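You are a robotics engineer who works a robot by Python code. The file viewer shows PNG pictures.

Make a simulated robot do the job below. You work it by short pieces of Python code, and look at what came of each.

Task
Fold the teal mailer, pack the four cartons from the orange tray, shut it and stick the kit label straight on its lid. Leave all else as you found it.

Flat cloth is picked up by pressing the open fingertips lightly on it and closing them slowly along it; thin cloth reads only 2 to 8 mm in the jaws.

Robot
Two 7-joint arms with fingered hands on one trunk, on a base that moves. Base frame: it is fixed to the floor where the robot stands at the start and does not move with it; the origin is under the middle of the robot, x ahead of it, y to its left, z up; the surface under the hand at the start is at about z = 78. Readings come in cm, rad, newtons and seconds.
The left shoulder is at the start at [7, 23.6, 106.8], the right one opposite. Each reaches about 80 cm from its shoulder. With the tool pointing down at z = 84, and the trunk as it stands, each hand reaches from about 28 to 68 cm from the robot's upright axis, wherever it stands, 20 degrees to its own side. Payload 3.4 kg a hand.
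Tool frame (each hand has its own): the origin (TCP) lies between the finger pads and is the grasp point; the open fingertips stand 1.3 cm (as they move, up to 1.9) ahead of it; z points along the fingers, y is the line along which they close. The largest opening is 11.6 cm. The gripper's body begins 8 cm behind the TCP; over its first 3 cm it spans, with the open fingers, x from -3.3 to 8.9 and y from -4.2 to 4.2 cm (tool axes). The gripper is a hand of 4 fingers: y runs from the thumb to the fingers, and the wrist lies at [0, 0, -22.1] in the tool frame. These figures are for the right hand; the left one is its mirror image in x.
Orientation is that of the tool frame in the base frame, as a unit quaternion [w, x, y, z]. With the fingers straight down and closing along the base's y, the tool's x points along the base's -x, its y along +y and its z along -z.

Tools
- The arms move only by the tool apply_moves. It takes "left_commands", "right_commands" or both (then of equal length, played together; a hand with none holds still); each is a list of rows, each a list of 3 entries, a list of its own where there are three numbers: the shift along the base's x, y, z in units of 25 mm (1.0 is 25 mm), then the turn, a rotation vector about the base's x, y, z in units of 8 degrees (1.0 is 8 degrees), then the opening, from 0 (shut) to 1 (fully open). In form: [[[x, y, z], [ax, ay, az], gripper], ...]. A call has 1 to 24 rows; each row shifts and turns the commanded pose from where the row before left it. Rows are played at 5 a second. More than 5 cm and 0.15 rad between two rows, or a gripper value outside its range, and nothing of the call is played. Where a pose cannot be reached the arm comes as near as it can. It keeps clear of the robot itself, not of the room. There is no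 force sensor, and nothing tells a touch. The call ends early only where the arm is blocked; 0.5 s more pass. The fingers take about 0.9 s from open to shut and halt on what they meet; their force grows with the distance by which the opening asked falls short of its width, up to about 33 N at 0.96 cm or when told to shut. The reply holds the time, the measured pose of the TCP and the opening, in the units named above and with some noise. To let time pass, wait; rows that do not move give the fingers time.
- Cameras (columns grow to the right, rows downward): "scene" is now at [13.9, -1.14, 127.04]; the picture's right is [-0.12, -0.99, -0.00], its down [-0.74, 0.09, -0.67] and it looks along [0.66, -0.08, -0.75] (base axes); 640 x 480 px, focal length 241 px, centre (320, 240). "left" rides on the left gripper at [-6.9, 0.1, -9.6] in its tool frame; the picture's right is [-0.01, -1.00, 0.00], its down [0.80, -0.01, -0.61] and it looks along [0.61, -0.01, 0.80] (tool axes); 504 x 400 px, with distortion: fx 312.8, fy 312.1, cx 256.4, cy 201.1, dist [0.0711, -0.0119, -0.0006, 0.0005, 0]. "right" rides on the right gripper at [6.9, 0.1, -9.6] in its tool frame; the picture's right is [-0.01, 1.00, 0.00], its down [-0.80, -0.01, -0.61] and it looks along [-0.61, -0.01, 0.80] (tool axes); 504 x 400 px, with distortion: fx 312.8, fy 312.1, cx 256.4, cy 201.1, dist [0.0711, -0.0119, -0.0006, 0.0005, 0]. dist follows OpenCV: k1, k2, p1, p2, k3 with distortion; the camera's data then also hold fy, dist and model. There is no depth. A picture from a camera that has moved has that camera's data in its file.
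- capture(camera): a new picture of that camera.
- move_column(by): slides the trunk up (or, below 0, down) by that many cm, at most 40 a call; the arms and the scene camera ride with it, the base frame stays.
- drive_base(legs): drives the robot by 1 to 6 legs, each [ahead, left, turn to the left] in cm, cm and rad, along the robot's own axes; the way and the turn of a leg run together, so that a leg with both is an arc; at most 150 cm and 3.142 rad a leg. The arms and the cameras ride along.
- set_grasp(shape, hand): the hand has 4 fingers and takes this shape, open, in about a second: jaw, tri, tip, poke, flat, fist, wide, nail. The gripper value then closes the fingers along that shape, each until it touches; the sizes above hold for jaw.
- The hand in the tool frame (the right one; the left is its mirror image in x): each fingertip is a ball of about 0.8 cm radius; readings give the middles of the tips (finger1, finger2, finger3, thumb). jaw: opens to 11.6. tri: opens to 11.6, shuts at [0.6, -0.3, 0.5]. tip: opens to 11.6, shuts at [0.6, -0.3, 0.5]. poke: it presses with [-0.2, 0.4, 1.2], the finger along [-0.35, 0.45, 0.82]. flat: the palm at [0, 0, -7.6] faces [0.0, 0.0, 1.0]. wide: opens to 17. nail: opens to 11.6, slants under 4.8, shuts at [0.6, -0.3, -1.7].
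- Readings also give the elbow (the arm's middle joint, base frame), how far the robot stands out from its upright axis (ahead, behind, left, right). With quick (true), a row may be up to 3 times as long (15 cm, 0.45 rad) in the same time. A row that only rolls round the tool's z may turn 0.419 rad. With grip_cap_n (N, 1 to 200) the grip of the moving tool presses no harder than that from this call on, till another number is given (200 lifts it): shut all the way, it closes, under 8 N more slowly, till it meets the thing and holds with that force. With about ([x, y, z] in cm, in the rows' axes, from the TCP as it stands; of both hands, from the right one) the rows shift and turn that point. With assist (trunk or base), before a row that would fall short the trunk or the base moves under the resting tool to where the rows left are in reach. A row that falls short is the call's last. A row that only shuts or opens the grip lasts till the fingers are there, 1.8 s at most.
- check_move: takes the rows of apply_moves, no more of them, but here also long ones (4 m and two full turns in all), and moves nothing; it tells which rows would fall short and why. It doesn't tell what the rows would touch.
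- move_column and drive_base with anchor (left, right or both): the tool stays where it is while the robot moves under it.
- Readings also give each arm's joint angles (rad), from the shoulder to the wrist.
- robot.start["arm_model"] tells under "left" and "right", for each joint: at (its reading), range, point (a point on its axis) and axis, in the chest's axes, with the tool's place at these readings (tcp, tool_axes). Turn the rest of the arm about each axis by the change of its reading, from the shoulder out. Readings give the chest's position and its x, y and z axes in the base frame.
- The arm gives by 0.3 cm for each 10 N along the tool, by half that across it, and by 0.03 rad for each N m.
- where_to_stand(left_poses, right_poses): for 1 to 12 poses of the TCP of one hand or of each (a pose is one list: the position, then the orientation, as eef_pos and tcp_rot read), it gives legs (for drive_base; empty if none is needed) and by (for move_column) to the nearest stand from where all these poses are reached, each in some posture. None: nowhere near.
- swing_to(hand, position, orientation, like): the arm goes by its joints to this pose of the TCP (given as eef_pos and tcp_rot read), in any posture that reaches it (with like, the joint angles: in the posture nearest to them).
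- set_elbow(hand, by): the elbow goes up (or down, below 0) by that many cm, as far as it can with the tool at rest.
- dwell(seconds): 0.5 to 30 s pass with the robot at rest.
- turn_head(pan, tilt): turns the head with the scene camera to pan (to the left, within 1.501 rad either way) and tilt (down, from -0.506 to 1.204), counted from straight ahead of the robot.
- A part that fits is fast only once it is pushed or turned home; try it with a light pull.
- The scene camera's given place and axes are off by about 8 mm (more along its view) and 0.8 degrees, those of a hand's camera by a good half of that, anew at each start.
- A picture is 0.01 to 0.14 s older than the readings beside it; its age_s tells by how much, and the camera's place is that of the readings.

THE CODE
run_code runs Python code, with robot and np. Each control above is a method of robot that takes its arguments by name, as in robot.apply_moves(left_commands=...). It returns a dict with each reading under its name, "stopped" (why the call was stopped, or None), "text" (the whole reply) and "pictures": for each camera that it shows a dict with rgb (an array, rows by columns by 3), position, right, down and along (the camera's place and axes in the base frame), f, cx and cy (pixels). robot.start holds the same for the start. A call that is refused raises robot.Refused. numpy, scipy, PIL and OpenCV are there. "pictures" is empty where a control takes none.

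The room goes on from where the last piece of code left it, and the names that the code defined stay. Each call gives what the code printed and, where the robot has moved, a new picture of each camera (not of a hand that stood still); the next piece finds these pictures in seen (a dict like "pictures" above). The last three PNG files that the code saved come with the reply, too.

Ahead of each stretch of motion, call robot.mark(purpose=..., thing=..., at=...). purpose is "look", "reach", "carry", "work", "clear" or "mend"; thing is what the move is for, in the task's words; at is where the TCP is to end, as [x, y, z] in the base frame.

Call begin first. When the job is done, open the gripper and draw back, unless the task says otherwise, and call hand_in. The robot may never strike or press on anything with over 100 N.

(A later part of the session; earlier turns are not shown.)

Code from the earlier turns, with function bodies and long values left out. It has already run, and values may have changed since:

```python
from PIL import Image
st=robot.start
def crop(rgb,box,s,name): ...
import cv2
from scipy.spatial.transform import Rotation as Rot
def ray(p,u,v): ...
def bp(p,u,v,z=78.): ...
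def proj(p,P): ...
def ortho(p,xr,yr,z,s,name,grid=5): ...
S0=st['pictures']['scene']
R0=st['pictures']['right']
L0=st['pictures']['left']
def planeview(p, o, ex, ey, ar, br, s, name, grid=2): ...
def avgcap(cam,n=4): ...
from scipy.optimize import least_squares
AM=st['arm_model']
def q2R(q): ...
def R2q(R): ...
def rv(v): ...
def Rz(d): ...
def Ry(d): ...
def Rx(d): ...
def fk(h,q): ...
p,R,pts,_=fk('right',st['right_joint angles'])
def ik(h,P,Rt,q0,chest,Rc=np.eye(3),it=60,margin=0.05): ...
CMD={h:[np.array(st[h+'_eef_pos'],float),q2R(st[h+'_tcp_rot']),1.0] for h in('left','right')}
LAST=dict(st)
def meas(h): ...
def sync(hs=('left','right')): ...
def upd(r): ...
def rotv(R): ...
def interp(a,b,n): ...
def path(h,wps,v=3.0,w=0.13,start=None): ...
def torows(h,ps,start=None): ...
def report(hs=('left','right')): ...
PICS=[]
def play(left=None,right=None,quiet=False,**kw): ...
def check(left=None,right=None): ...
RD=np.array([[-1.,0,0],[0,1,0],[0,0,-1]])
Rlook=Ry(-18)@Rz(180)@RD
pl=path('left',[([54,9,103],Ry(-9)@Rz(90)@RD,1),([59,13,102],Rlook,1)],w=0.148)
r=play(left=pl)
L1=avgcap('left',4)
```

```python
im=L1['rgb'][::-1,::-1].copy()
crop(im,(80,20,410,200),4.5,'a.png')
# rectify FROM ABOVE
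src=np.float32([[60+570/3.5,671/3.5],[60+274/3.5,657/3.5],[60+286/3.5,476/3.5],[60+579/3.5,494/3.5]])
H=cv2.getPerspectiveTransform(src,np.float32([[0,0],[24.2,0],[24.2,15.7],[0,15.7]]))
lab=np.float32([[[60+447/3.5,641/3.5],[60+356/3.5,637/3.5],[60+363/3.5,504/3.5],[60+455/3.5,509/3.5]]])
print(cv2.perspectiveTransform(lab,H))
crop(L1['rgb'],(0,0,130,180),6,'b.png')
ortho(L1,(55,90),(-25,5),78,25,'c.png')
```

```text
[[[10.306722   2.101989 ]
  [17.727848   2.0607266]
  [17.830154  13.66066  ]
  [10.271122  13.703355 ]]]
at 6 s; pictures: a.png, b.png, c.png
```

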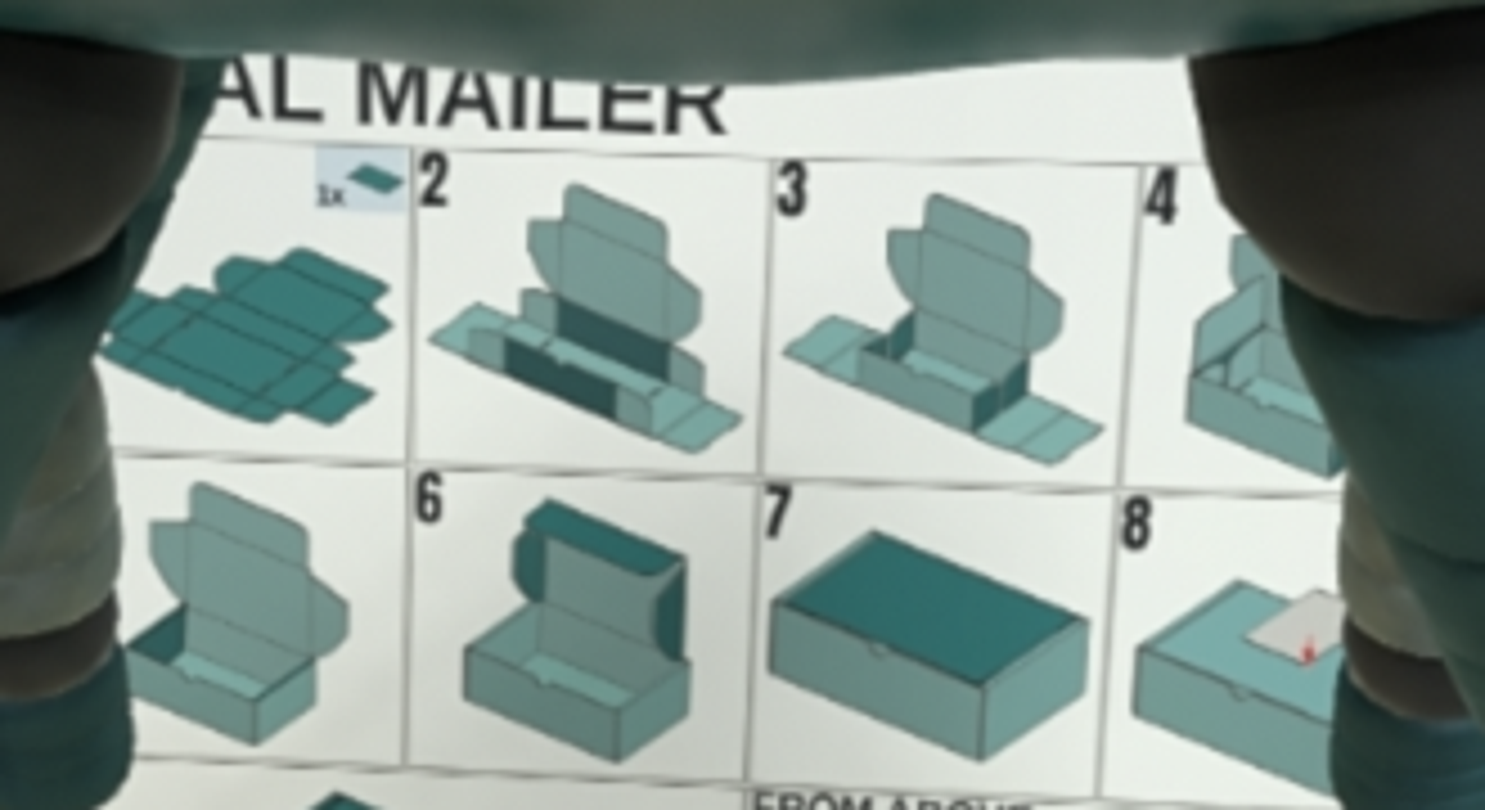

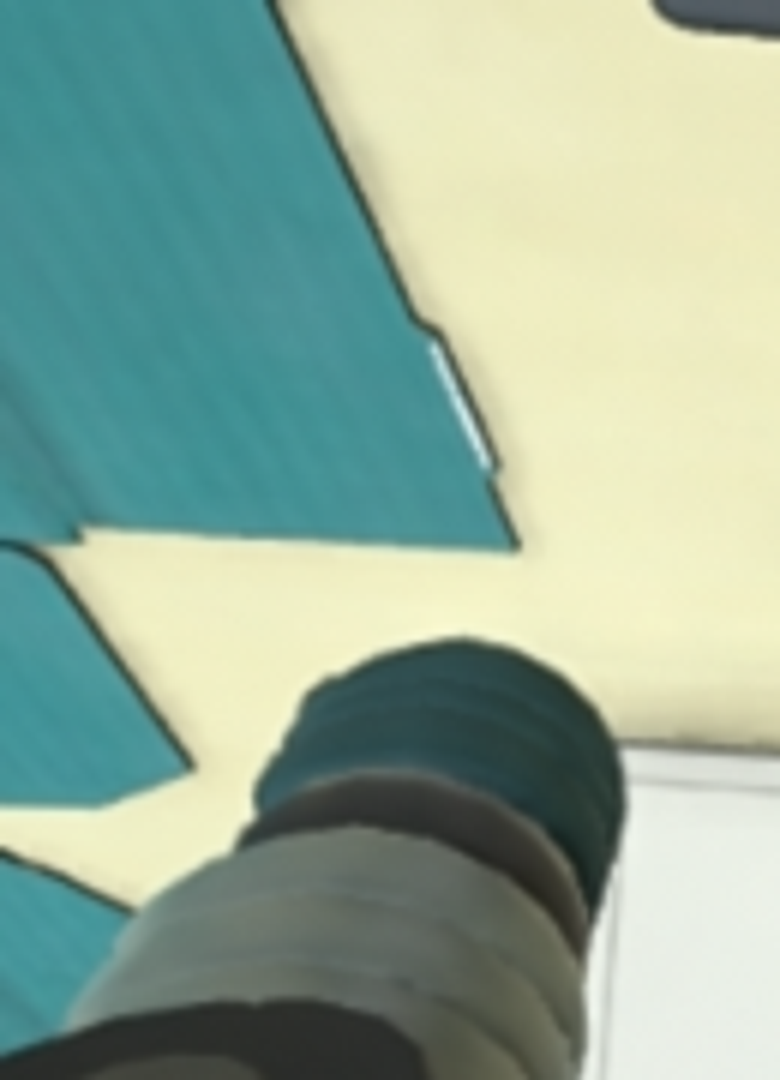

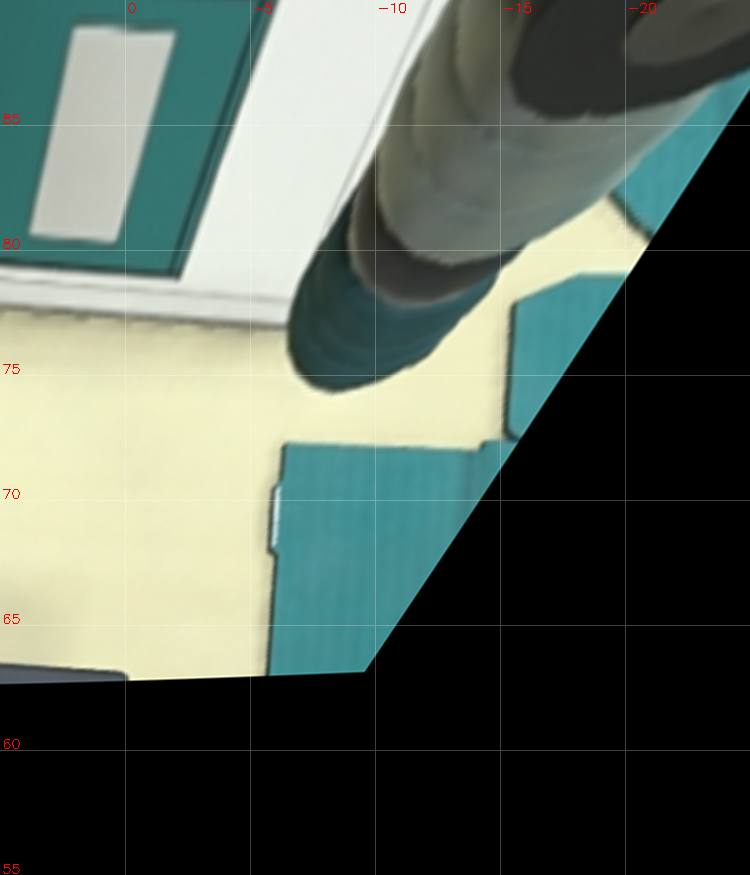

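```python
def bestik(h,P,R,chest,n=6):
    q0=np.array([1.6,0.7,-1.2,1.5,-1.5,1.6,0.0]); best=None
    rng=np.random.default_rng(0)
    for k in range(n):
        q,ep,er,pts=ik(h,P,R,q0+(rng.normal(size=7)*0.3 if k else 0),chest)
        lo,hi=np.array(AM[h]['range']).T; mg=np.minimum(q-lo,hi-q).min()
        sc=ep+10*er-0.2*min(mg,0.5)
        if best is None or sc<best[0]: best=(sc,q,ep,er,mg,pts)
    return best
RS=Rz(90)@RD
for zc in(107,115,122):
  for D in (44,48):
    out=[]
    for name,P,R in [('front',[D-14,-3,78],Ry(-15)@RS),('frontup',[D-4,-3,85],RS),('ear',[D-10,-19,84],RS),('side',[D,-27,78],RD),('sideT',[D,-27,78],Rx(20)@RD),('top',[D,-12,95],RD),('in',[D,-9,82],Rx(-20)@RD),('backear',[D+12,-19,78],RD),('backear2',[D+12,-19,78],RS),('lidflap',[D+26,-17,78],Ry(-20)@RD),('lidtop',[D+8,-3,104],Ry(-30)@RD),('hold',[D+3,5,79],RS)]:
        b=bestik('right',P,R,np.array([0,0,zc]),3); out.append('%s %.1f/%.2f'%(name,b[2]+10*b[3],b[4]))
    print(zc,D,' | '.join(out))
print(bp(S0,245,470,25),bp(S0,385,470,25), bp(L0,201,150,15),bp(L0,340,150,15))
```

```text
107 44 front 0.0/0.18 | frontup 0.0/0.65 | ear 0.0/0.16 | side 0.0/0.51 | sideT 0.0/0.68 | top 0.0/0.31 | in 0.0/0.12 | backear 0.0/0.66 | backear2 0.0/0.64 | lidflap 0.0/0.58 | lidtop 0.0/0.19 | hold 0.0/0.46
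107 48 front 0.0/0.29 | frontup 0.0/0.64 | ear 0.0/0.32 | side 0.0/0.67 | sideT 0.0/0.70 | top 0.0/0.40 | in 0.0/0.26 | backear 0.0/0.64 | backear2 0.0/0.50 | lidflap 3.2/0.45 | lidtop 0.0/0.30 | hold 0.0/0.38
115 44 front 0.0/0.31 | frontup 0.0/0.63 | ear 0.0/0.22 | side 0.0/0.65 | sideT 0.0/0.80 | top 0.0/0.28 | in 0.0/0.15 | backear 0.0/0.61 | backear2 0.0/0.60 | lidflap 0.5/0.25 | lidtop 0.0/0.20 | hold 0.0/0.43
115 48 front 0.0/0.41 | frontup 0.0/0.64 | ear 0.0/0.37 | side 0.0/0.66 | sideT 0.0/0.86 | top 0.0/0.39 | in 0.0/0.26 | backear 0.0/0.63 | backear2 0.0/0.60 | lidflap 5.4/0.48 | lidtop 0.0/0.27 | hold 0.0/0.32
122 44 front 0.0/0.43 | frontup 0.0/0.56 | ear 0.0/0.34 | side 0.0/0.68 | sideT 0.0/0.96 | top 0.0/0.28 | in 0.0/0.25 | backear 0.0/0.68 | backear2 0.0/0.72 | lidflap 3.8/0.45 | lidtop 0.0/0.18 | hold 0.0/0.36
122 48 front 0.0/0.45 | frontup 0.0/0.59 | ear 0.0/0.48 | side 0.0/0.77 | sideT 0.0/0.89 | top 0.0/0.39 | in 0.0/0.32 | backear 0.0/0.32 | backear2 0.0/0.32 | lidflap 9.2/0.05 | lidtop 0.0/0.28 | hold 0.0/0.20
[13.17437758 22.18485588 25.        ] [  8.19514722 -20.46189136  25.        ] [ 2.50405511 23.14627094 15.        ] [  2.91642657 -25.41758152  15.        ]
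at 6 s; pictures: none, as the robot has not moved
```

```python
robot.mark(purpose='reach',thing='teal mailer',at=[61,-68,99.5])
r=upd(robot.drive_base(legs=[[17.8,-31.1,-0.066]])); print(r['stopped'])
r=upd(robot.set_grasp(shape='nail',hand='right')); print(r['text'])
sync()
```

```text
None
t: 9.2
left_eef_pos: [76.33, -22.06, 102.14]
left_tcp_rot: [0.004, 0.988, -0.032, 0.153]
left_gripper_width: 11.59
left_shape: jaw
left_fingertips: [[-1.9, 6.6, 0.49], [1.91, 6.59, 0.5], [1.84, -6.56, 0.47], [-1.99, -6.6, 0.45]]
left_joint angles: [2.016, 0.49, -1.71, 1.346, -1.438, 1.522, 2.41]
left_elbow: [49.17, 0.16, 117.6]
right_eef_pos: [61.05, -67.79, 99.51]
right_tcp_rot: [0.0, 0.029, 1.0, 0.001]
right_gripper_width: 11.58
right_shape: nail
right_fingertips: [[1.88, 6.6, 0.47], [-1.9, 6.57, 0.48], [-1.84, -6.56, 0.46], [1.92, -6.6, 0.55]]
right_joint angles: [1.614, 1.093, -1.164, 1.682, -1.496, 2.009, 2.183]
right_elbow: [35.76, -79.62, 108.56]
trunk travel left (down, up): [-57.6, 36.4]
robot x, y, heading: [17.02, -31.81, -0.066]
stands out: [61.8, 26.3, 40.8, 53.7]
chest position: [17.22, -31.72, 106.86]
chest axes: [[0.9982, -0.0598, -0.003], [0.0598, 0.9982, 0.0007], [0.0029, -0.0009, 1.0]]
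head pan, tilt: [-0.117, 0.838]
at 9 s; pictures: scene, right, left
```

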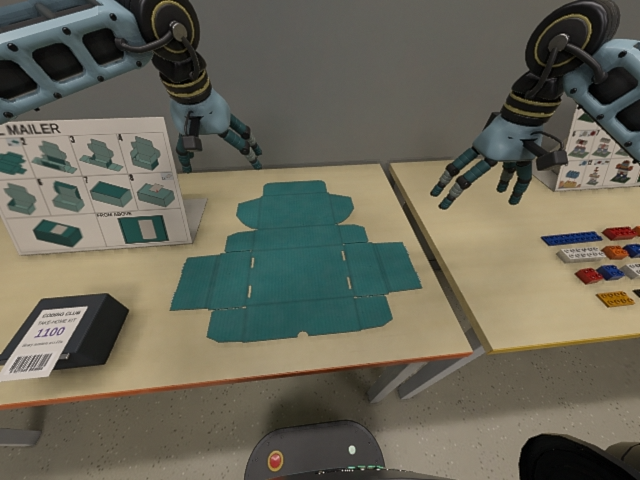

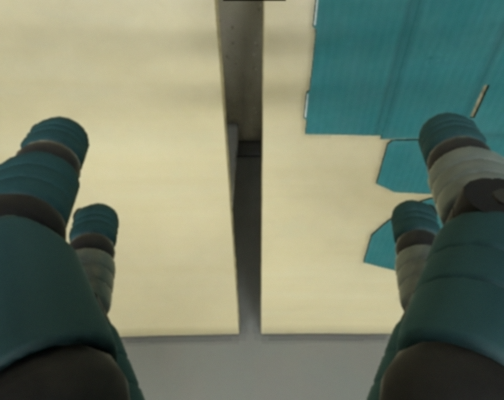

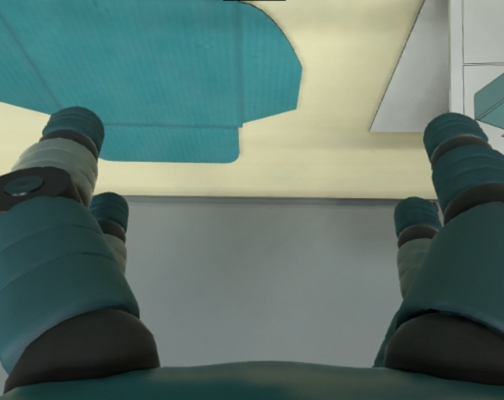

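```python
S2=avgcap('scene',4); R2=avgcap('right',3); L2=avgcap('left',3)
MO=np.array([63.9,-34.7,78.0]); MY=-3.6
def M(u,v,w=0): return MO+Rz(MY)@np.array([u,v,w],float)
def Minv(P): return (np.array(P,float)-MO)@Rz(MY)
def mview(p,name,w=0.15,ur=(-20,42),vr=(-32,32),s=18,grid=2):
    # image right = -v ; down = -u
    return planeview(p,M(0,0,w),Rz(MY)@[0,-1,0],Rz(MY)@[-1,0,0],(-vr[1],-vr[0]),(-ur[1],-ur[0]),s,name,grid)
mview(S2,'a.png'); mview(R0,'b.png'); 
a=mview(R2,None);b=mview(L2,None);c=mview(L1,None)
Image.fromarray(np.hstack([c[:,:400],b[:,400:700],a[:,700:]])).save('c.png')
```

```text
at 9 s; pictures: a.png, b.png, c.png
```

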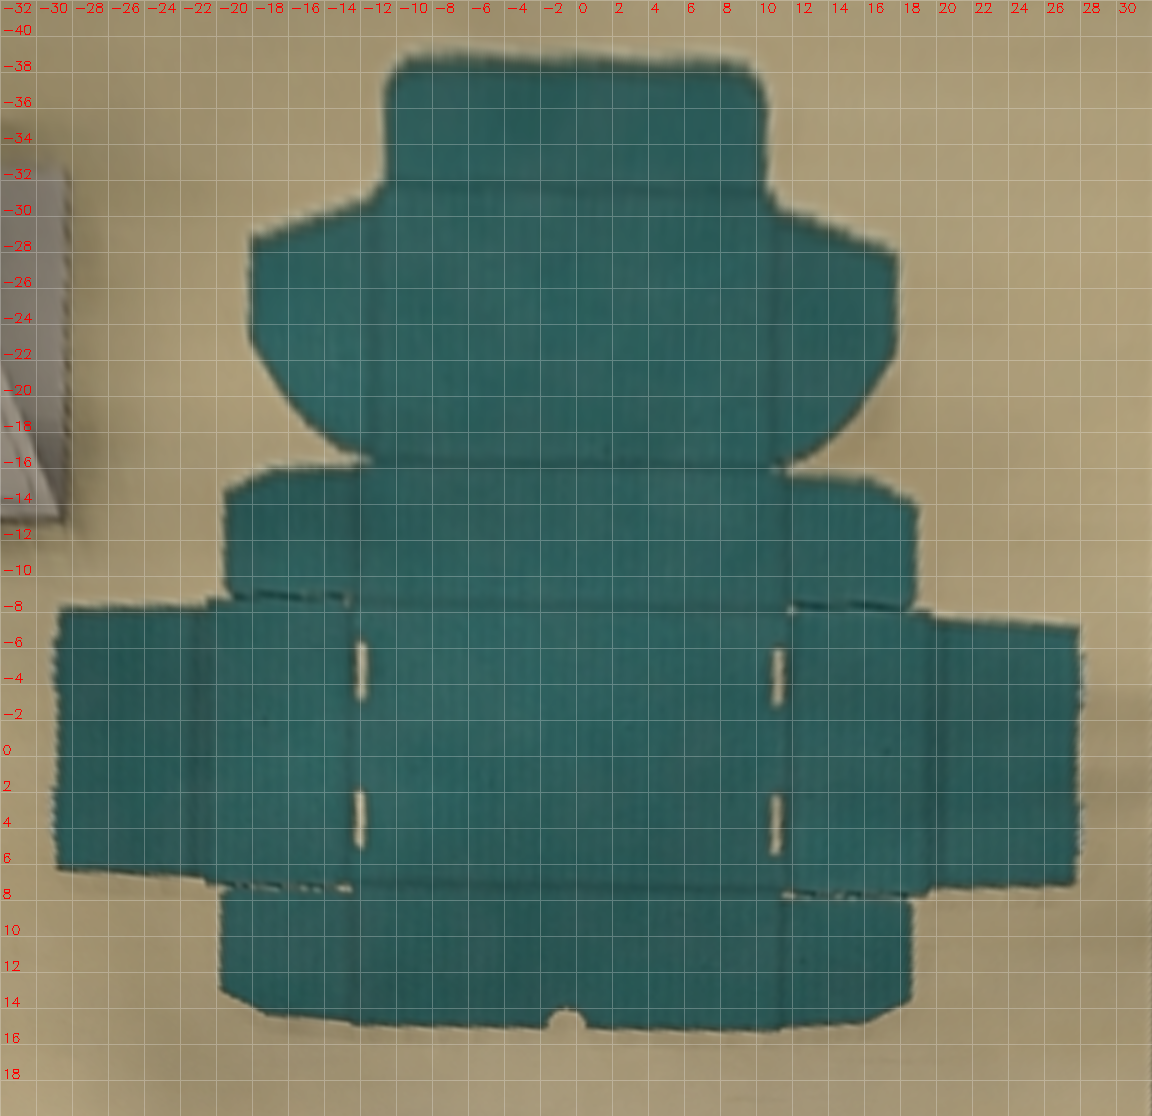

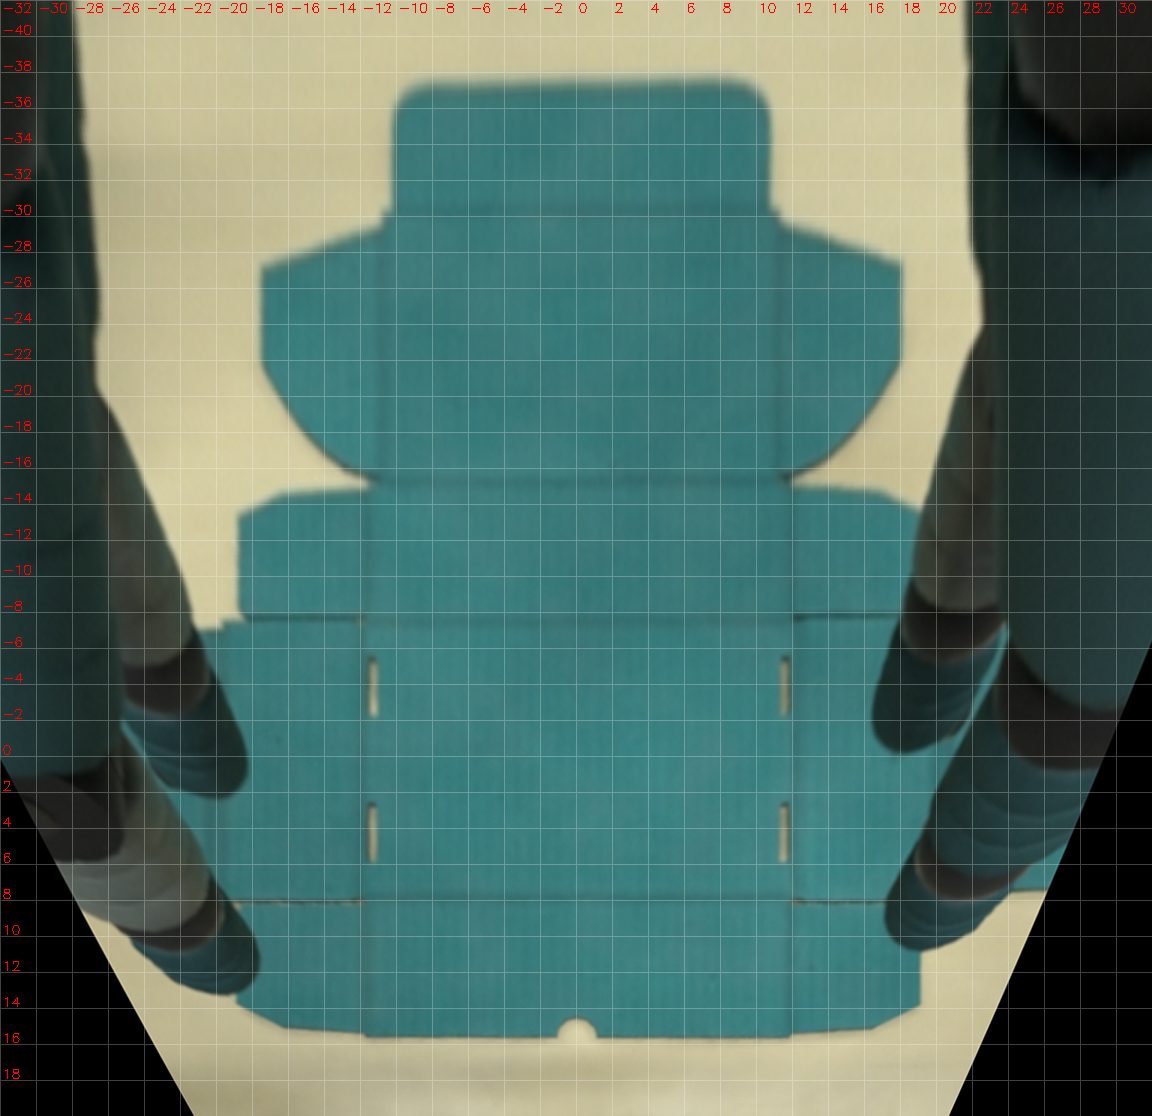

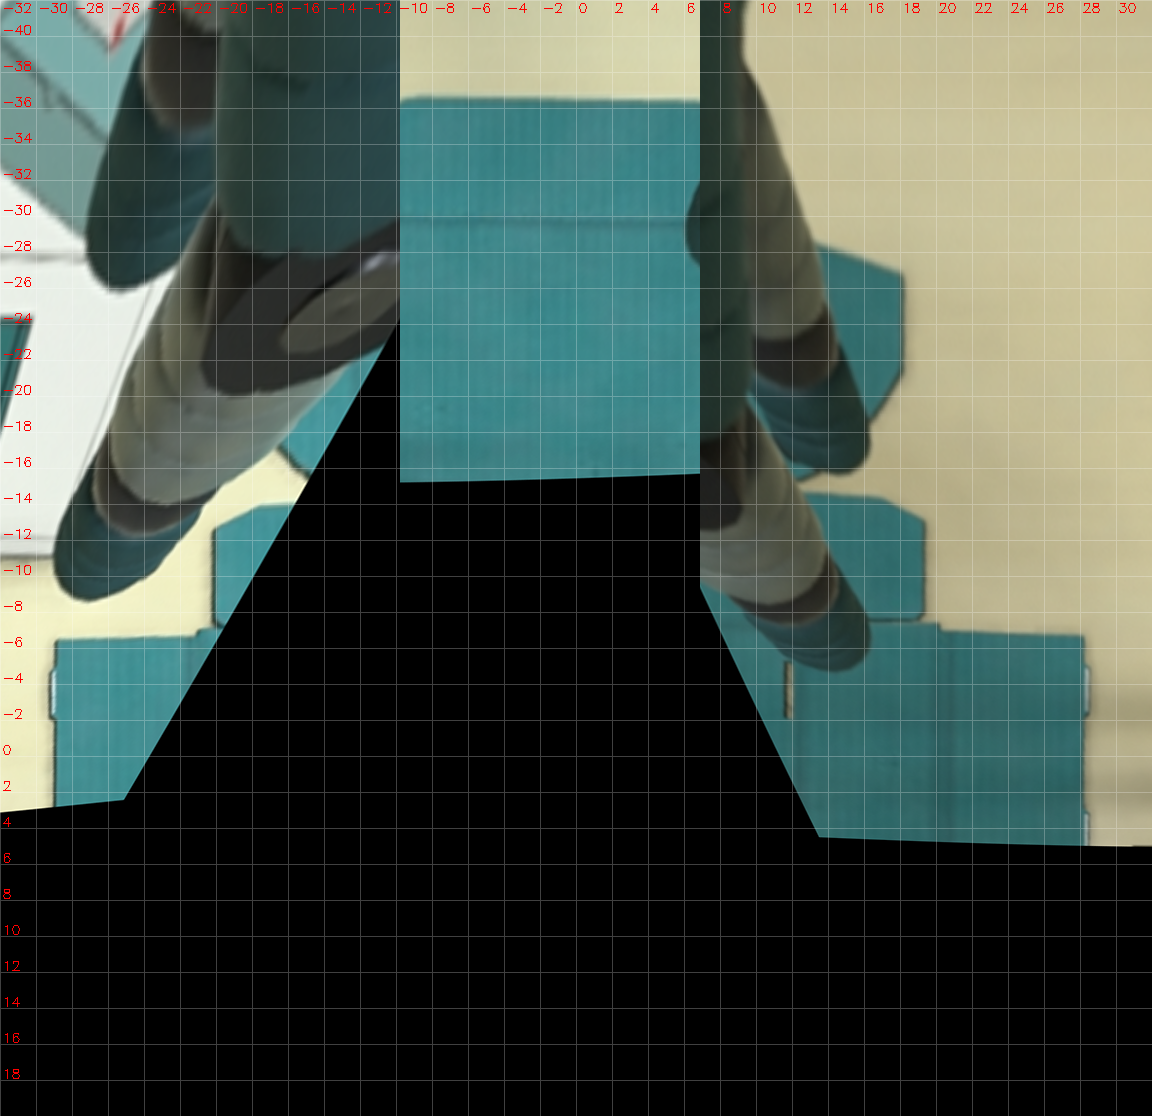

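```python
def o2pix(p,c,r): return proj(p,M(42-r/18,32-c/18,0.15))[0]
OBS=[]
def addobs(cam,p,d,conv):
    for k,(c,r) in d.items(): OBS.append((cam,{a:b for a,b in p.items() if a!='rgb'},k,conv(p,c,r)))
addobs('scene',S2,dict(FL=(353,1025),FR=(780,1031),EL=(221,990),ER=(911,999),sL=(360,819),sR=(776,824),SL=(361,671),SR=(778,677),iL=(57,869),iR=(1075,884),IL=(60,607),IR=(1079,627),OL=(208,598),OR=(930,611),BL=(225,492),BR=(917,503),DL=(250,237),DR=(898,255),NL=(567,1009)),o2pix)
addobs('right',R0,dict(FL=(366,1037),FR=(790,1037),EL=(236,1002),ER=(921,1005),sL=(373,832),sR=(783,832),SL=(373,687),SR=(784,687),OL=(223,621),BL=(238,515),DL=(261,267),DR=(903,263),NL=(577,1018)),o2pix)
addobs('right',R2,dict(IR=(1084,636),OR=(940,623),BR=(924,522),DR=(904,274),SR=(789,689)),o2pix)
addobs('left',L1,dict(IL=(56,640),OL=(198,629),BL=(213,529)),o2pix)
addobs('left',L2,dict(DL=(297.5,108.5)),lambda p,c,r:np.array([c,r]))
addobs('scene',S0,dict(FL=(357,762),FR=(788,795),EL=(232,721),ER=(916,773),sL=(379,557),sR=(793,592),SL=(391,408),iL=(77,590),iR=(1086,671),IL=(96,328),IR=(1109,410),BL=(269,217),NL=(572,760)),lambda p,c,r:proj(p,[92-r/18,-2-c/18,78])[0])
def corr(p,c):
    B=np.array([p['right'],p['down'],p['along']],float).T
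    U,_,Vt=np.linalg.svd(B); B=U@Vt
    B2=B@rv(c[3:6]); q=dict(p); q['position']=np.array(p['position'])+B@c[:3]; q['right'],q['down'],q['along']=B2.T
    return q
dn=['fu','fv','eu','ev','su','sv','iu','iv','ou','ov','du','dv','nu']; d0=np.array([15.3,11.8,13.5,19,4,11.4,7,28.2,7.6,19.9,27.5,17.8,14.3])
def mp(k,d):
    D=dict(zip(dn,d)); s=1 if k[1]=='L' else -1
    u,v={'F':(-D['fu'],D['fv']),'E':(-D['eu'],D['ev']),'B':(D['eu'],D['ev']),'s':(-D['su'],D['sv']),'S':(D['su'],D['sv']),'i':(-D['iu'],D['iv']),'I':(D['iu'],D['iv']),'O':(D['ou'],D['ov']),'D':(D['du'],D['dv']),'N':(-D['nu'],0)}[k[0]]
    return np.array([u,s*v,0])
TIPOBS=[]
def resid(x):
    cs=dict(scene=x[0:6],left=x[6:12],right=x[12:18]); o=x[18:21]; yaw=x[21]; d=x[22:35]; out=[]
    for cam,p,k,uv in OBS:
        out+=list((proj(corr(p,cs[cam]),o+Rz(yaw)@mp(k,d))[0]-uv)/0.6)
    for cam,p,P,uv,sg in TIPOBS: out+=list((proj(corr(p,cs[cam]),P)[0]-uv)/sg)
    out+=list(cs['scene']/[.5,.5,.8,.009,.009,.009])+list(cs['left']/[.3,.3,.45,.005,.005,.005])+list(cs['right']/[.3,.3,.45,.005,.005,.005])+[(o[2]-78.15)/0.5]
    return np.array(out)
x0=np.r_[np.zeros(18),63.9,-34.7,78.15,-3.6,d0]
sol=least_squares(resid,x0,loss='soft_l1'); x=sol.x; sd=np.sqrt(np.diag(np.linalg.inv(sol.jac.T@sol.jac)))
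np.set_printoptions(precision=3,suppress=True,linewidth=160)
print(x[:18].reshape(3,6)); print(x[18:22],sd[18:22]); print(dict(zip(dn,x[22:].round(2)))); print(np.abs(sol.fun).mean(),np.abs(sol.fun).max())
```

```text
[[ 0.081  0.31   0.286 -0.006 -0.002 -0.011]
 [-0.192  0.153 -0.095 -0.002 -0.002 -0.006]
 [ 0.218  0.016  0.012  0.003  0.006  0.004]]
[ 63.663 -34.372  78.013  -3.841] [0.279 0.27  0.253 0.088]
{'fu': np.float64(15.4), 'fv': np.float64(11.82), 'eu': np.float64(13.55), 'ev': np.float64(19.05), 'su': np.float64(4.05), 'sv': np.float64(11.45), 'iu': np.float64(7.09), 'iv': np.float64(27.99), 'ou': np.float64(7.8), 'ov': np.float64(19.93), 'du': np.float64(27.38), 'dv': np.float64(17.83), 'nu': np.float64(14.34)}
0.42883885035510044 1.7561185336705876
at 9 s; pictures: none, as the robot has not moved
```

```python
CAL=dict(scene=x[0:6].copy(),left=x[6:12].copy(),right=x[12:18].copy())
MO=np.array([63.66,-34.37,77.9]); MY=-3.84
def cap(cam,n=2): 
    p=avgcap(cam,n); q=corr(p,CAL[cam]); q['raw']={a:b for a,b in p.items() if a!='rgb'}; return q
def RM(R): return Rz(MY)@R
RS=Rz(90)@RD
Rhold=RM(Rx(-10)@RS)
print(Rhold.round(2))
pl=path('left',[(M(3,6.5,5),Rhold,0.4)],v=2.0)
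pr=path('right',[(M(-14,-3,6),RM(RS),0.36)],v=2.8)
print(len(pl),len(pr))
check(left=pl,right=pr)
```

```text
[[-0.07 -1.   -0.01]
 [-0.98  0.07 -0.17]
 [ 0.17 -0.   -0.98]]
13 14
left 13 rows: every row is in reach
left fingertips at the last pose, as now bent (base frame): [[60.6, -25.9, 82.0], [60.4, -29.7, 82.7], [73.6, -30.6, 82.6], [73.8, -26.8, 82.0]]
right 14 rows: every row is in reach
right fingertips at the last pose, as now bent (base frame): [[42.6, -37.7, 83.5], [42.9, -33.9, 83.5], [56.1, -34.9, 83.5], [55.8, -38.7, 83.5]]
at 9 s; pictures: scene
```

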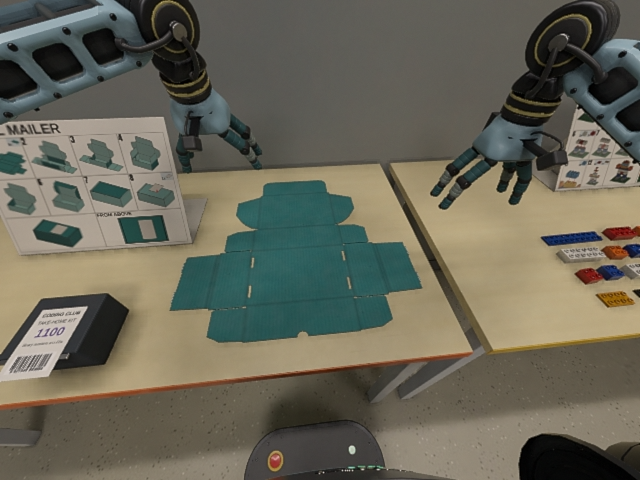

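```python
robot.mark(purpose='reach',thing='teal mailer: base and front wall',at=[float(v) for v in M(-14,-3,6)])
r=play(left=pl,right=pr)
print(LAST['left_fingertips'],LAST['right_fingertips'])
S3=cap('scene',4);R3=cap('right',3);L3=cap('left',3)
crop(S3['rgb'],(220,170,440,370),5,'a.png')
crop(R3['rgb'],(0,0,504,400),2.5,'b.png')
```

```text
t 13.3
left pos [ 67.06 -28.11  82.9 ] err [-0.03 -0.02  0.  ] rot err deg [-0.1 -0.  -0.1] w 4.58 q [1.623, 0.534, -1.709, 1.581, -1.435, 1.309, 1.016] elb [51.12, 1.24, 107.98]
right pos [ 49.36 -36.08  83.93] err [-0.13  0.35  0.03] rot err deg [-0.  -0.  -0.3] w 4.28 q [1.431, 0.45, -1.485, 2.136, -1.669, 1.658, 1.688] elb [47.56, -66.5, 103.73]
[[-1.9, 3.09, 0.51], [1.84, 3.0, 0.49], [1.89, -3.16, 0.44], [-2.01, -3.07, 0.48]] [[1.97, 2.73, -1.54], [-1.98, 2.71, -1.55], [-1.93, -2.68, -1.37], [1.87, -2.72, -1.46]]
at 13 s; pictures: scene, right, left, a.png, b.png
```

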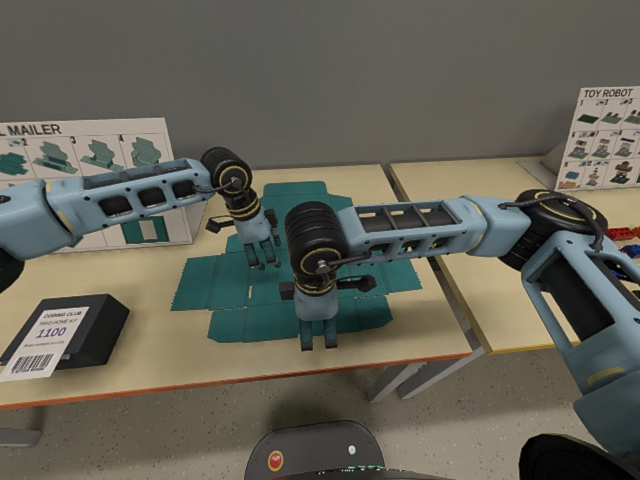

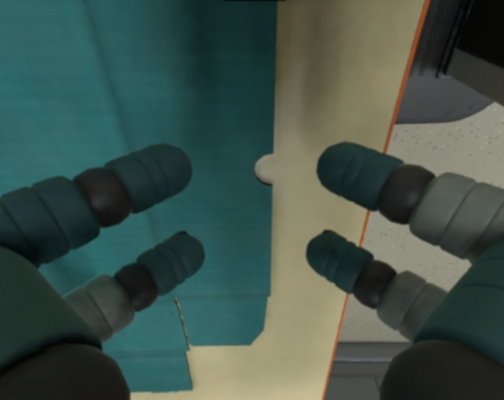

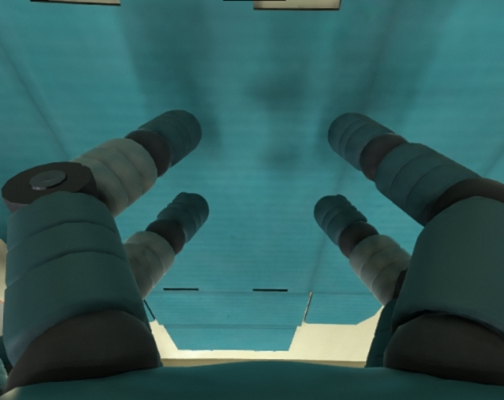

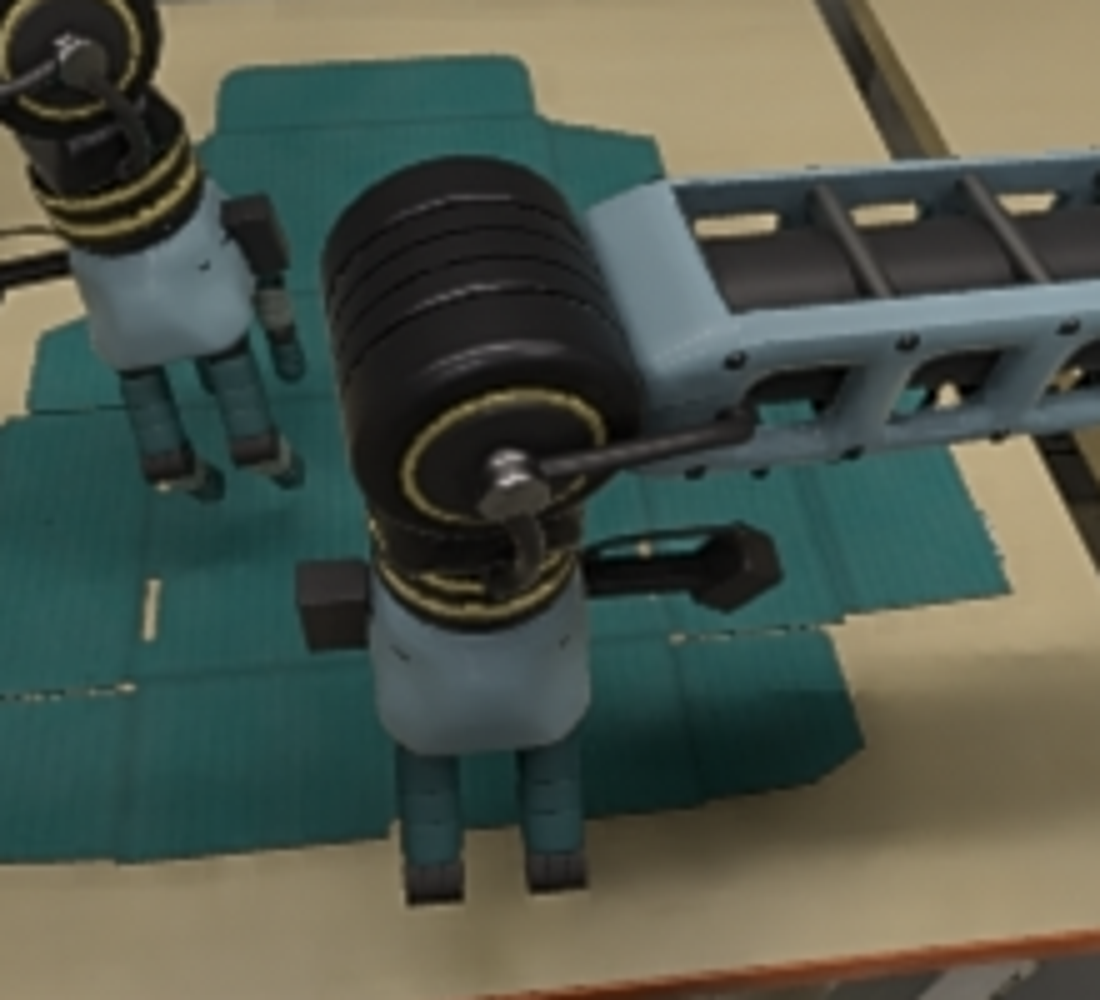

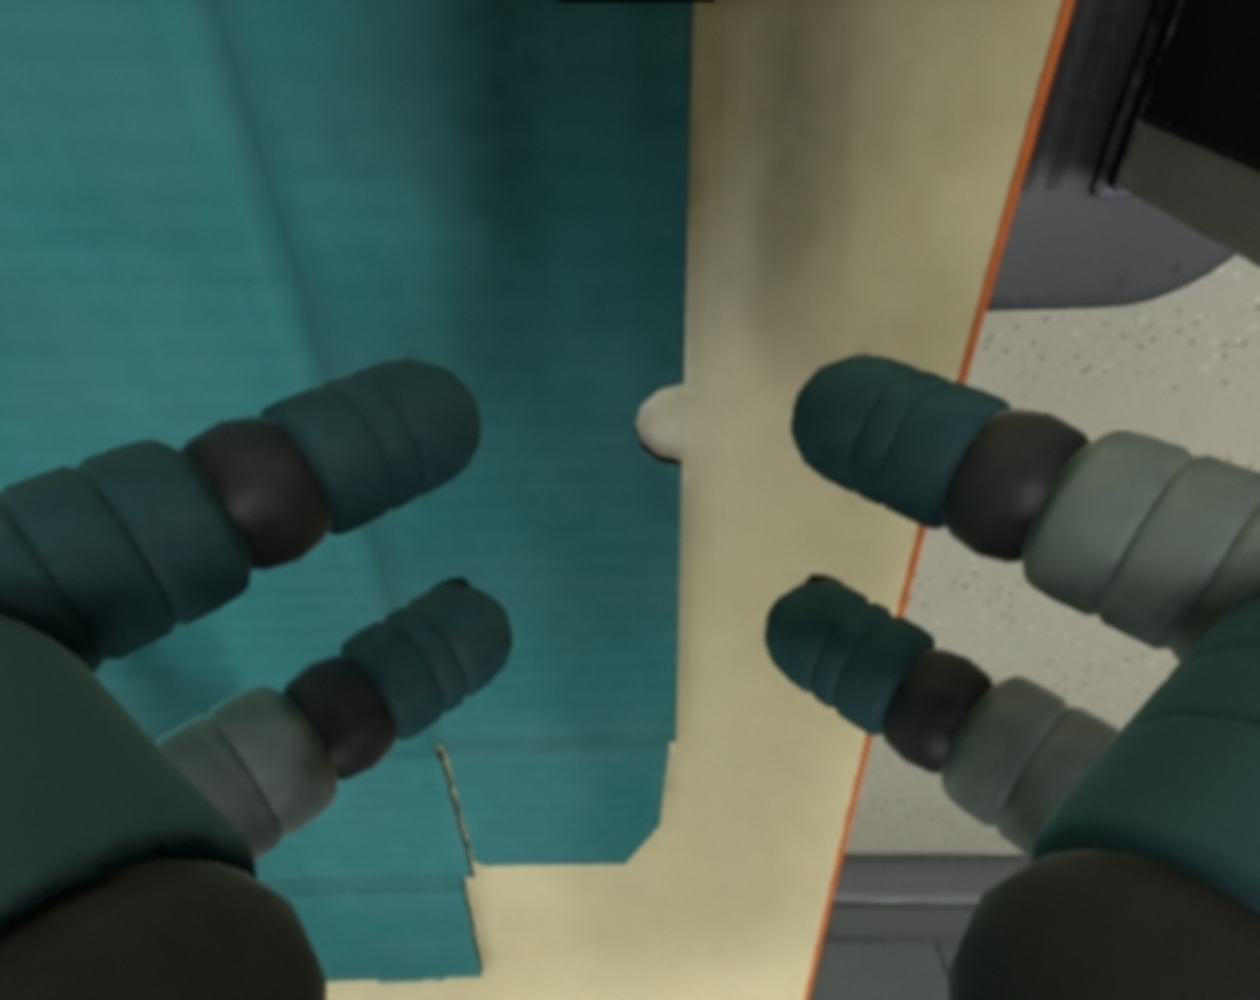

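```python
def toolpt(h,p,u,v,xp,pose=None):
    P,R=pose or meas(h); o=R.T@(np.array(p['position'])-P); d=R.T@ray(p,u,v); return o+d*(xp-o[0])/d[0]
for n,(u,v,xp) in dict(dip1=(405,194,1.9),dipT=(103,197,1.9),dip2=(374,285,-1.9),dip3=(137,286,-1.9),tip1=(343,167,1.9),tipT=(166,169,1.9),tip2=(328,254,-1.9),tip3=(183,255,-1.9),nail2=(326,231,-1.5),nail3=(184,232,-1.5)).items(): print(n,toolpt('right',R3,u,v,xp))
P,R=meas('right'); print(proj(R3,[P+R@np.array(t) for t in LAST['right_fingertips']]))
a=planeview(R3,P+R@[-1.9,0,0],R[:,1],R[:,2],(-8,8),(-8,3),70,'a.png',1)
a=planeview(R3,P+R@[1.9,0,0],R[:,1],R[:,2],(-8,8),(-8,3),70,'b.png',1)
a=mview(R3,None,ur=(-22,10),vr=(-14,30),s=18);b=mview(L3,None,ur=(-22,18),vr=(-30,14),s=18)
Image.fromarray(np.vstack([a,b])).save('c.png')
```

```text
dip1 [ 1.9    4.397 -2.726]
dipT [ 1.9   -3.682 -2.739]
dip2 [-1.9    4.386 -2.76 ]
dip3 [-1.9   -3.678 -2.714]
tip1 [ 1.9    3.081 -1.289]
tipT [ 1.9   -2.338 -1.313]
tip2 [-1.9    3.111 -1.336]
tip3 [-1.9   -2.382 -1.321]
nail2 [-1.5    3.142 -0.491]
nail3 [-1.5   -2.439 -0.475]
[[333.407 169.483]
 [318.056 259.753]
 [174.927 256.621]
 [152.309 172.449]]
at 13 s; pictures: a.png, b.png, c.png
```

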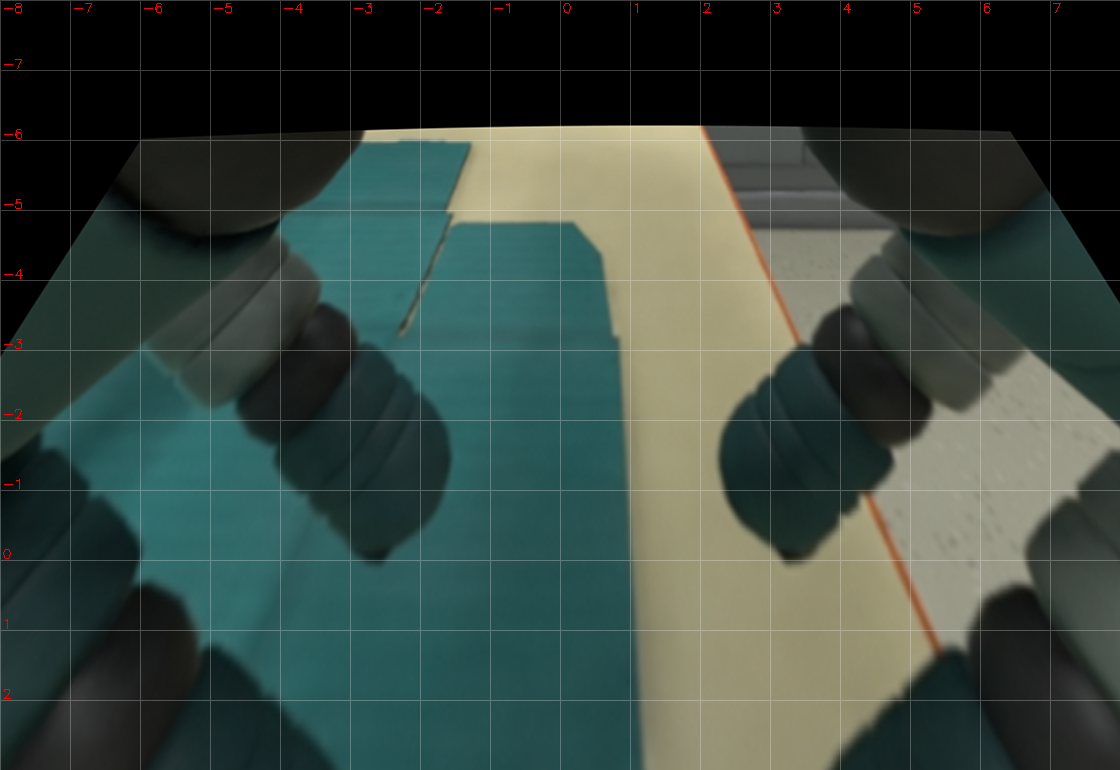

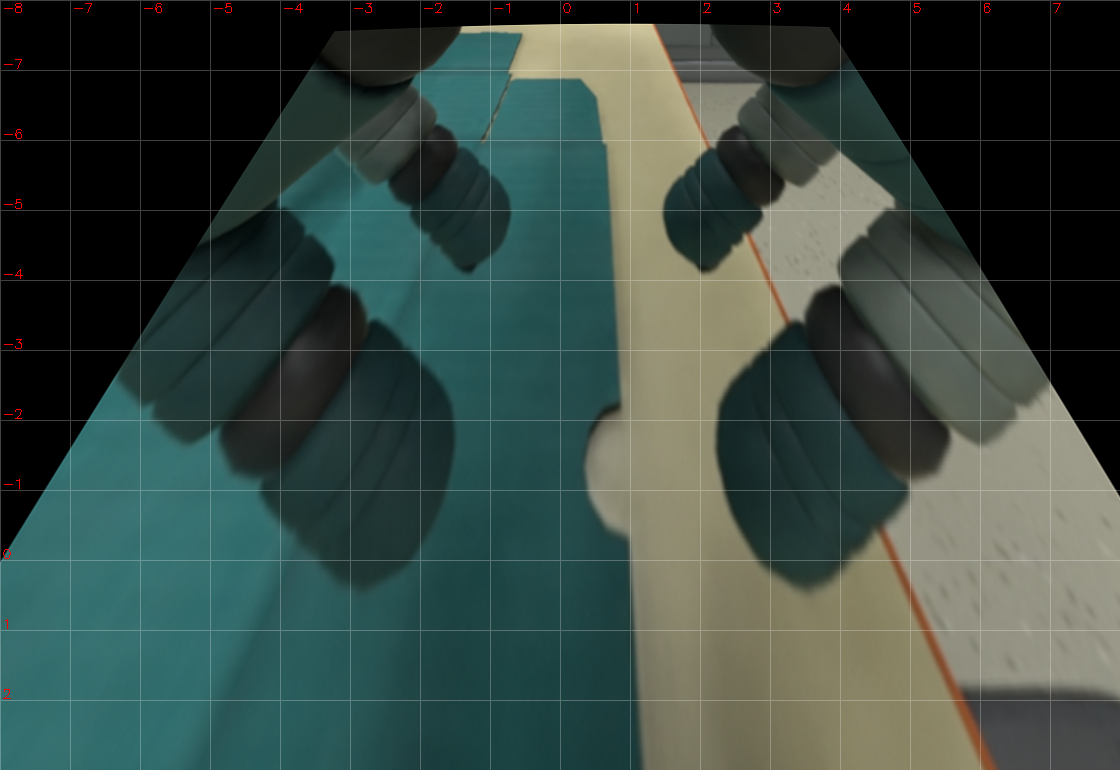

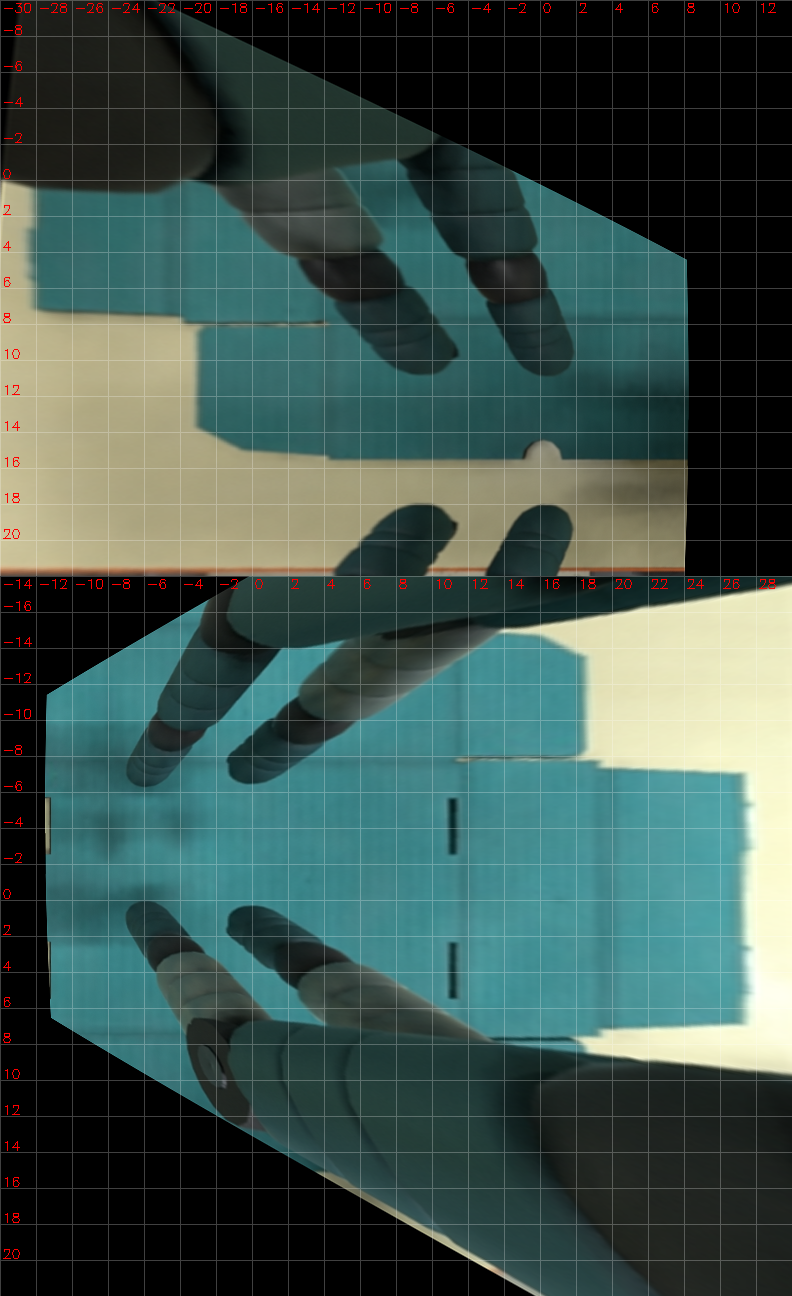

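```python
def raw(p): return p['raw']
for k,(c,r) in dict(FL=(329,459),EL=(196,427),NL=(543,440),iL=(35,310)).items(): OBS.append(('right',raw(R3),k,proj(R3,M(10-r/18,30-c/18,0.15))[0]))
for k,(c,r) in dict(SR=(452,826),sR=(452,970),IR=(745,773),iR=(745,1023),OR=(600,761),BR=(586,656)).items(): OBS.append(('left',raw(L3),k,proj(L3,M(18-(r-576)/18,14-c/18,0.15))[0]))
def tipw(h,p):
    # tool pose implied by the raw camera data
    return meas(h)
P,R=meas('right')
for t,uv in zip([[1.9,2.72,-1.5],[-1.9,2.72,-1.5],[-1.9,-2.72,-1.45],[1.9,-2.72,-1.45]],[(343,167),(327.5,253),(183.5,254),(166,169)]): TIPOBS.append(('right',raw(R3),P+R@np.array(t),np.array(uv),3.0))
P,R=meas('left')
for t,uv in zip([[-1.9,3.1,.5],[1.9,3.1,.5],[1.9,-3.1,.47],[-1.9,-3.1,.47]],[(179,133),(190.5,211),(332,213),(350,135)]): TIPOBS.append(('left',raw(L3),P+R@np.array(t),np.array(uv),3.0))
sol=least_squares(resid,x,loss='soft_l1'); x=sol.x; sd=np.sqrt(np.diag(np.linalg.inv(sol.jac.T@sol.jac)))
print(x[:18].reshape(3,6)); print(x[18:22],sd[18:22]); print({a:float(b) for a,b in zip(dn,x[22:].round(2))}); print(np.abs(sol.fun).mean(),np.abs(sol.fun).max()); print(sol.fun[-55:].round(1))
```

```text
[[ 0.164  0.152  0.167 -0.005 -0.002 -0.011]
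 [-0.244  0.488 -0.344 -0.001 -0.001 -0.005]
 [-0.067  0.147 -0.082  0.002  0.01   0.006]]
[ 63.705 -34.475  78.219  -3.848] [0.044 0.047 0.086 0.072]
{'fu': 15.38, 'fv': 11.82, 'eu': 13.58, 'ev': 19.04, 'su': 4.06, 'sv': 11.44, 'iu': 7.09, 'iv': 28.01, 'ou': 7.78, 'ov': 19.93, 'du': 27.39, 'dv': 17.85, 'nu': 14.31}
0.5003867934539742 2.037744539868733
[ 0.6 -0.6 -0.2 -1.9  0.5  0.7 -0.6 -0.7  0.1 -0.3  0.4 -0.1  0.6  0.2 -0.3  0.4  0.8  0.7 -1.1 -0.1 -1.1 -0.2 -1.1  0.  -1.1 -0.  -1.6 -0.5 -0.1 -0.   0.1
  0.6 -0.2  0.7 -0.6  0.2  0.3  0.3  0.2 -0.6 -0.2 -1.2 -0.8  1.6 -0.8 -0.2 -0.3 -1.  -0.2  0.5 -0.2  0.5  2.   1.3  0.1]
at 13 s; pictures: none, as the robot has not moved
```

```python
CAL=dict(scene=x[0:6].copy(),left=x[6:12].copy(),right=x[12:18].copy())
MO=np.array([63.70,-34.47,78.03]); MY=-3.85
def at(P,R,tp): return np.array(P,float)-R@np.array(tp,float)
def tipsM(h):
    P,R=meas(h); return np.array([Minv(P+R@np.array(t)) for t in LAST[h+'_fingertips']])
def state(hs=('left','right')):
    for h in hs: print(h,'tcpM',Minv(meas(h)[0]).round(2),'tips tool',LAST[h+'_fingertips'],'\n   tipsM',tipsM(h).round(2).tolist())
NP=np.array([0,2.75,-0.55])
Rn=RM(Ry(-14)@RS)
Pn=at(M(-16.1,-4,0),Rn,NP)
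pl=path('left',[(M(3,6.5,2.4),None,None,1.5),(M(3,6.5,1.35),None,None,0.4)])
pr=path('right',[(Pn+[0,0,0.8],Rn,None,1.8),(Pn+[0,0,-0.05],None,None,0.45)])
robot.mark(purpose='reach',thing='front wall of the teal mailer',at=[float(v) for v in Pn])
r=play(left=pl,right=pr); state()
R4=cap('right',3); crop(R4['rgb'],(200,100,440,320),5,'a.png')
```

```text
t 15.6
left pos [ 67.29 -28.28  80.06] err [ 0.16 -0.09  0.68] rot err deg [ 0.3 -0.3 -0. ] w 4.66 q [1.574, 0.51, -1.737, 1.55, -1.478, 1.262, 1.011] elb [50.9, 0.72, 106.96]
right pos [ 50.1  -37.39  78.17] err [-0.06  0.18  0.06] rot err deg [-0.1  0.  -0.3] w 4.28 q [1.389, 0.478, -1.702, 2.26, -2.068, 1.573, 1.82] elb [46.7, -67.15, 102.26]
left tcpM [3.17 6.42 2.03] tips tool [[-1.9, 3.13, 0.4], [1.84, 3.0, 0.49], [1.89, -3.16, 0.44], [-1.88, -3.04, 0.32]] 
   tipsM [[0.04, 8.22, 1.3], [0.17, 4.52, 1.84], [6.33, 4.48, 1.93], [6.21, 8.21, 1.41]]
right tcpM [-13.37  -3.83   0.14] tips tool [[1.97, 2.73, -1.54], [-1.98, 2.71, -1.55], [-1.93, -2.68, -1.37], [1.87, -2.72, -1.46]] 
   tipsM [[-16.41, -5.78, 0.98], [-16.37, -1.83, 0.98], [-11.09, -1.9, 2.11], [-11.1, -5.7, 2.22]]
at 16 s; pictures: scene, right, left, a.png
```

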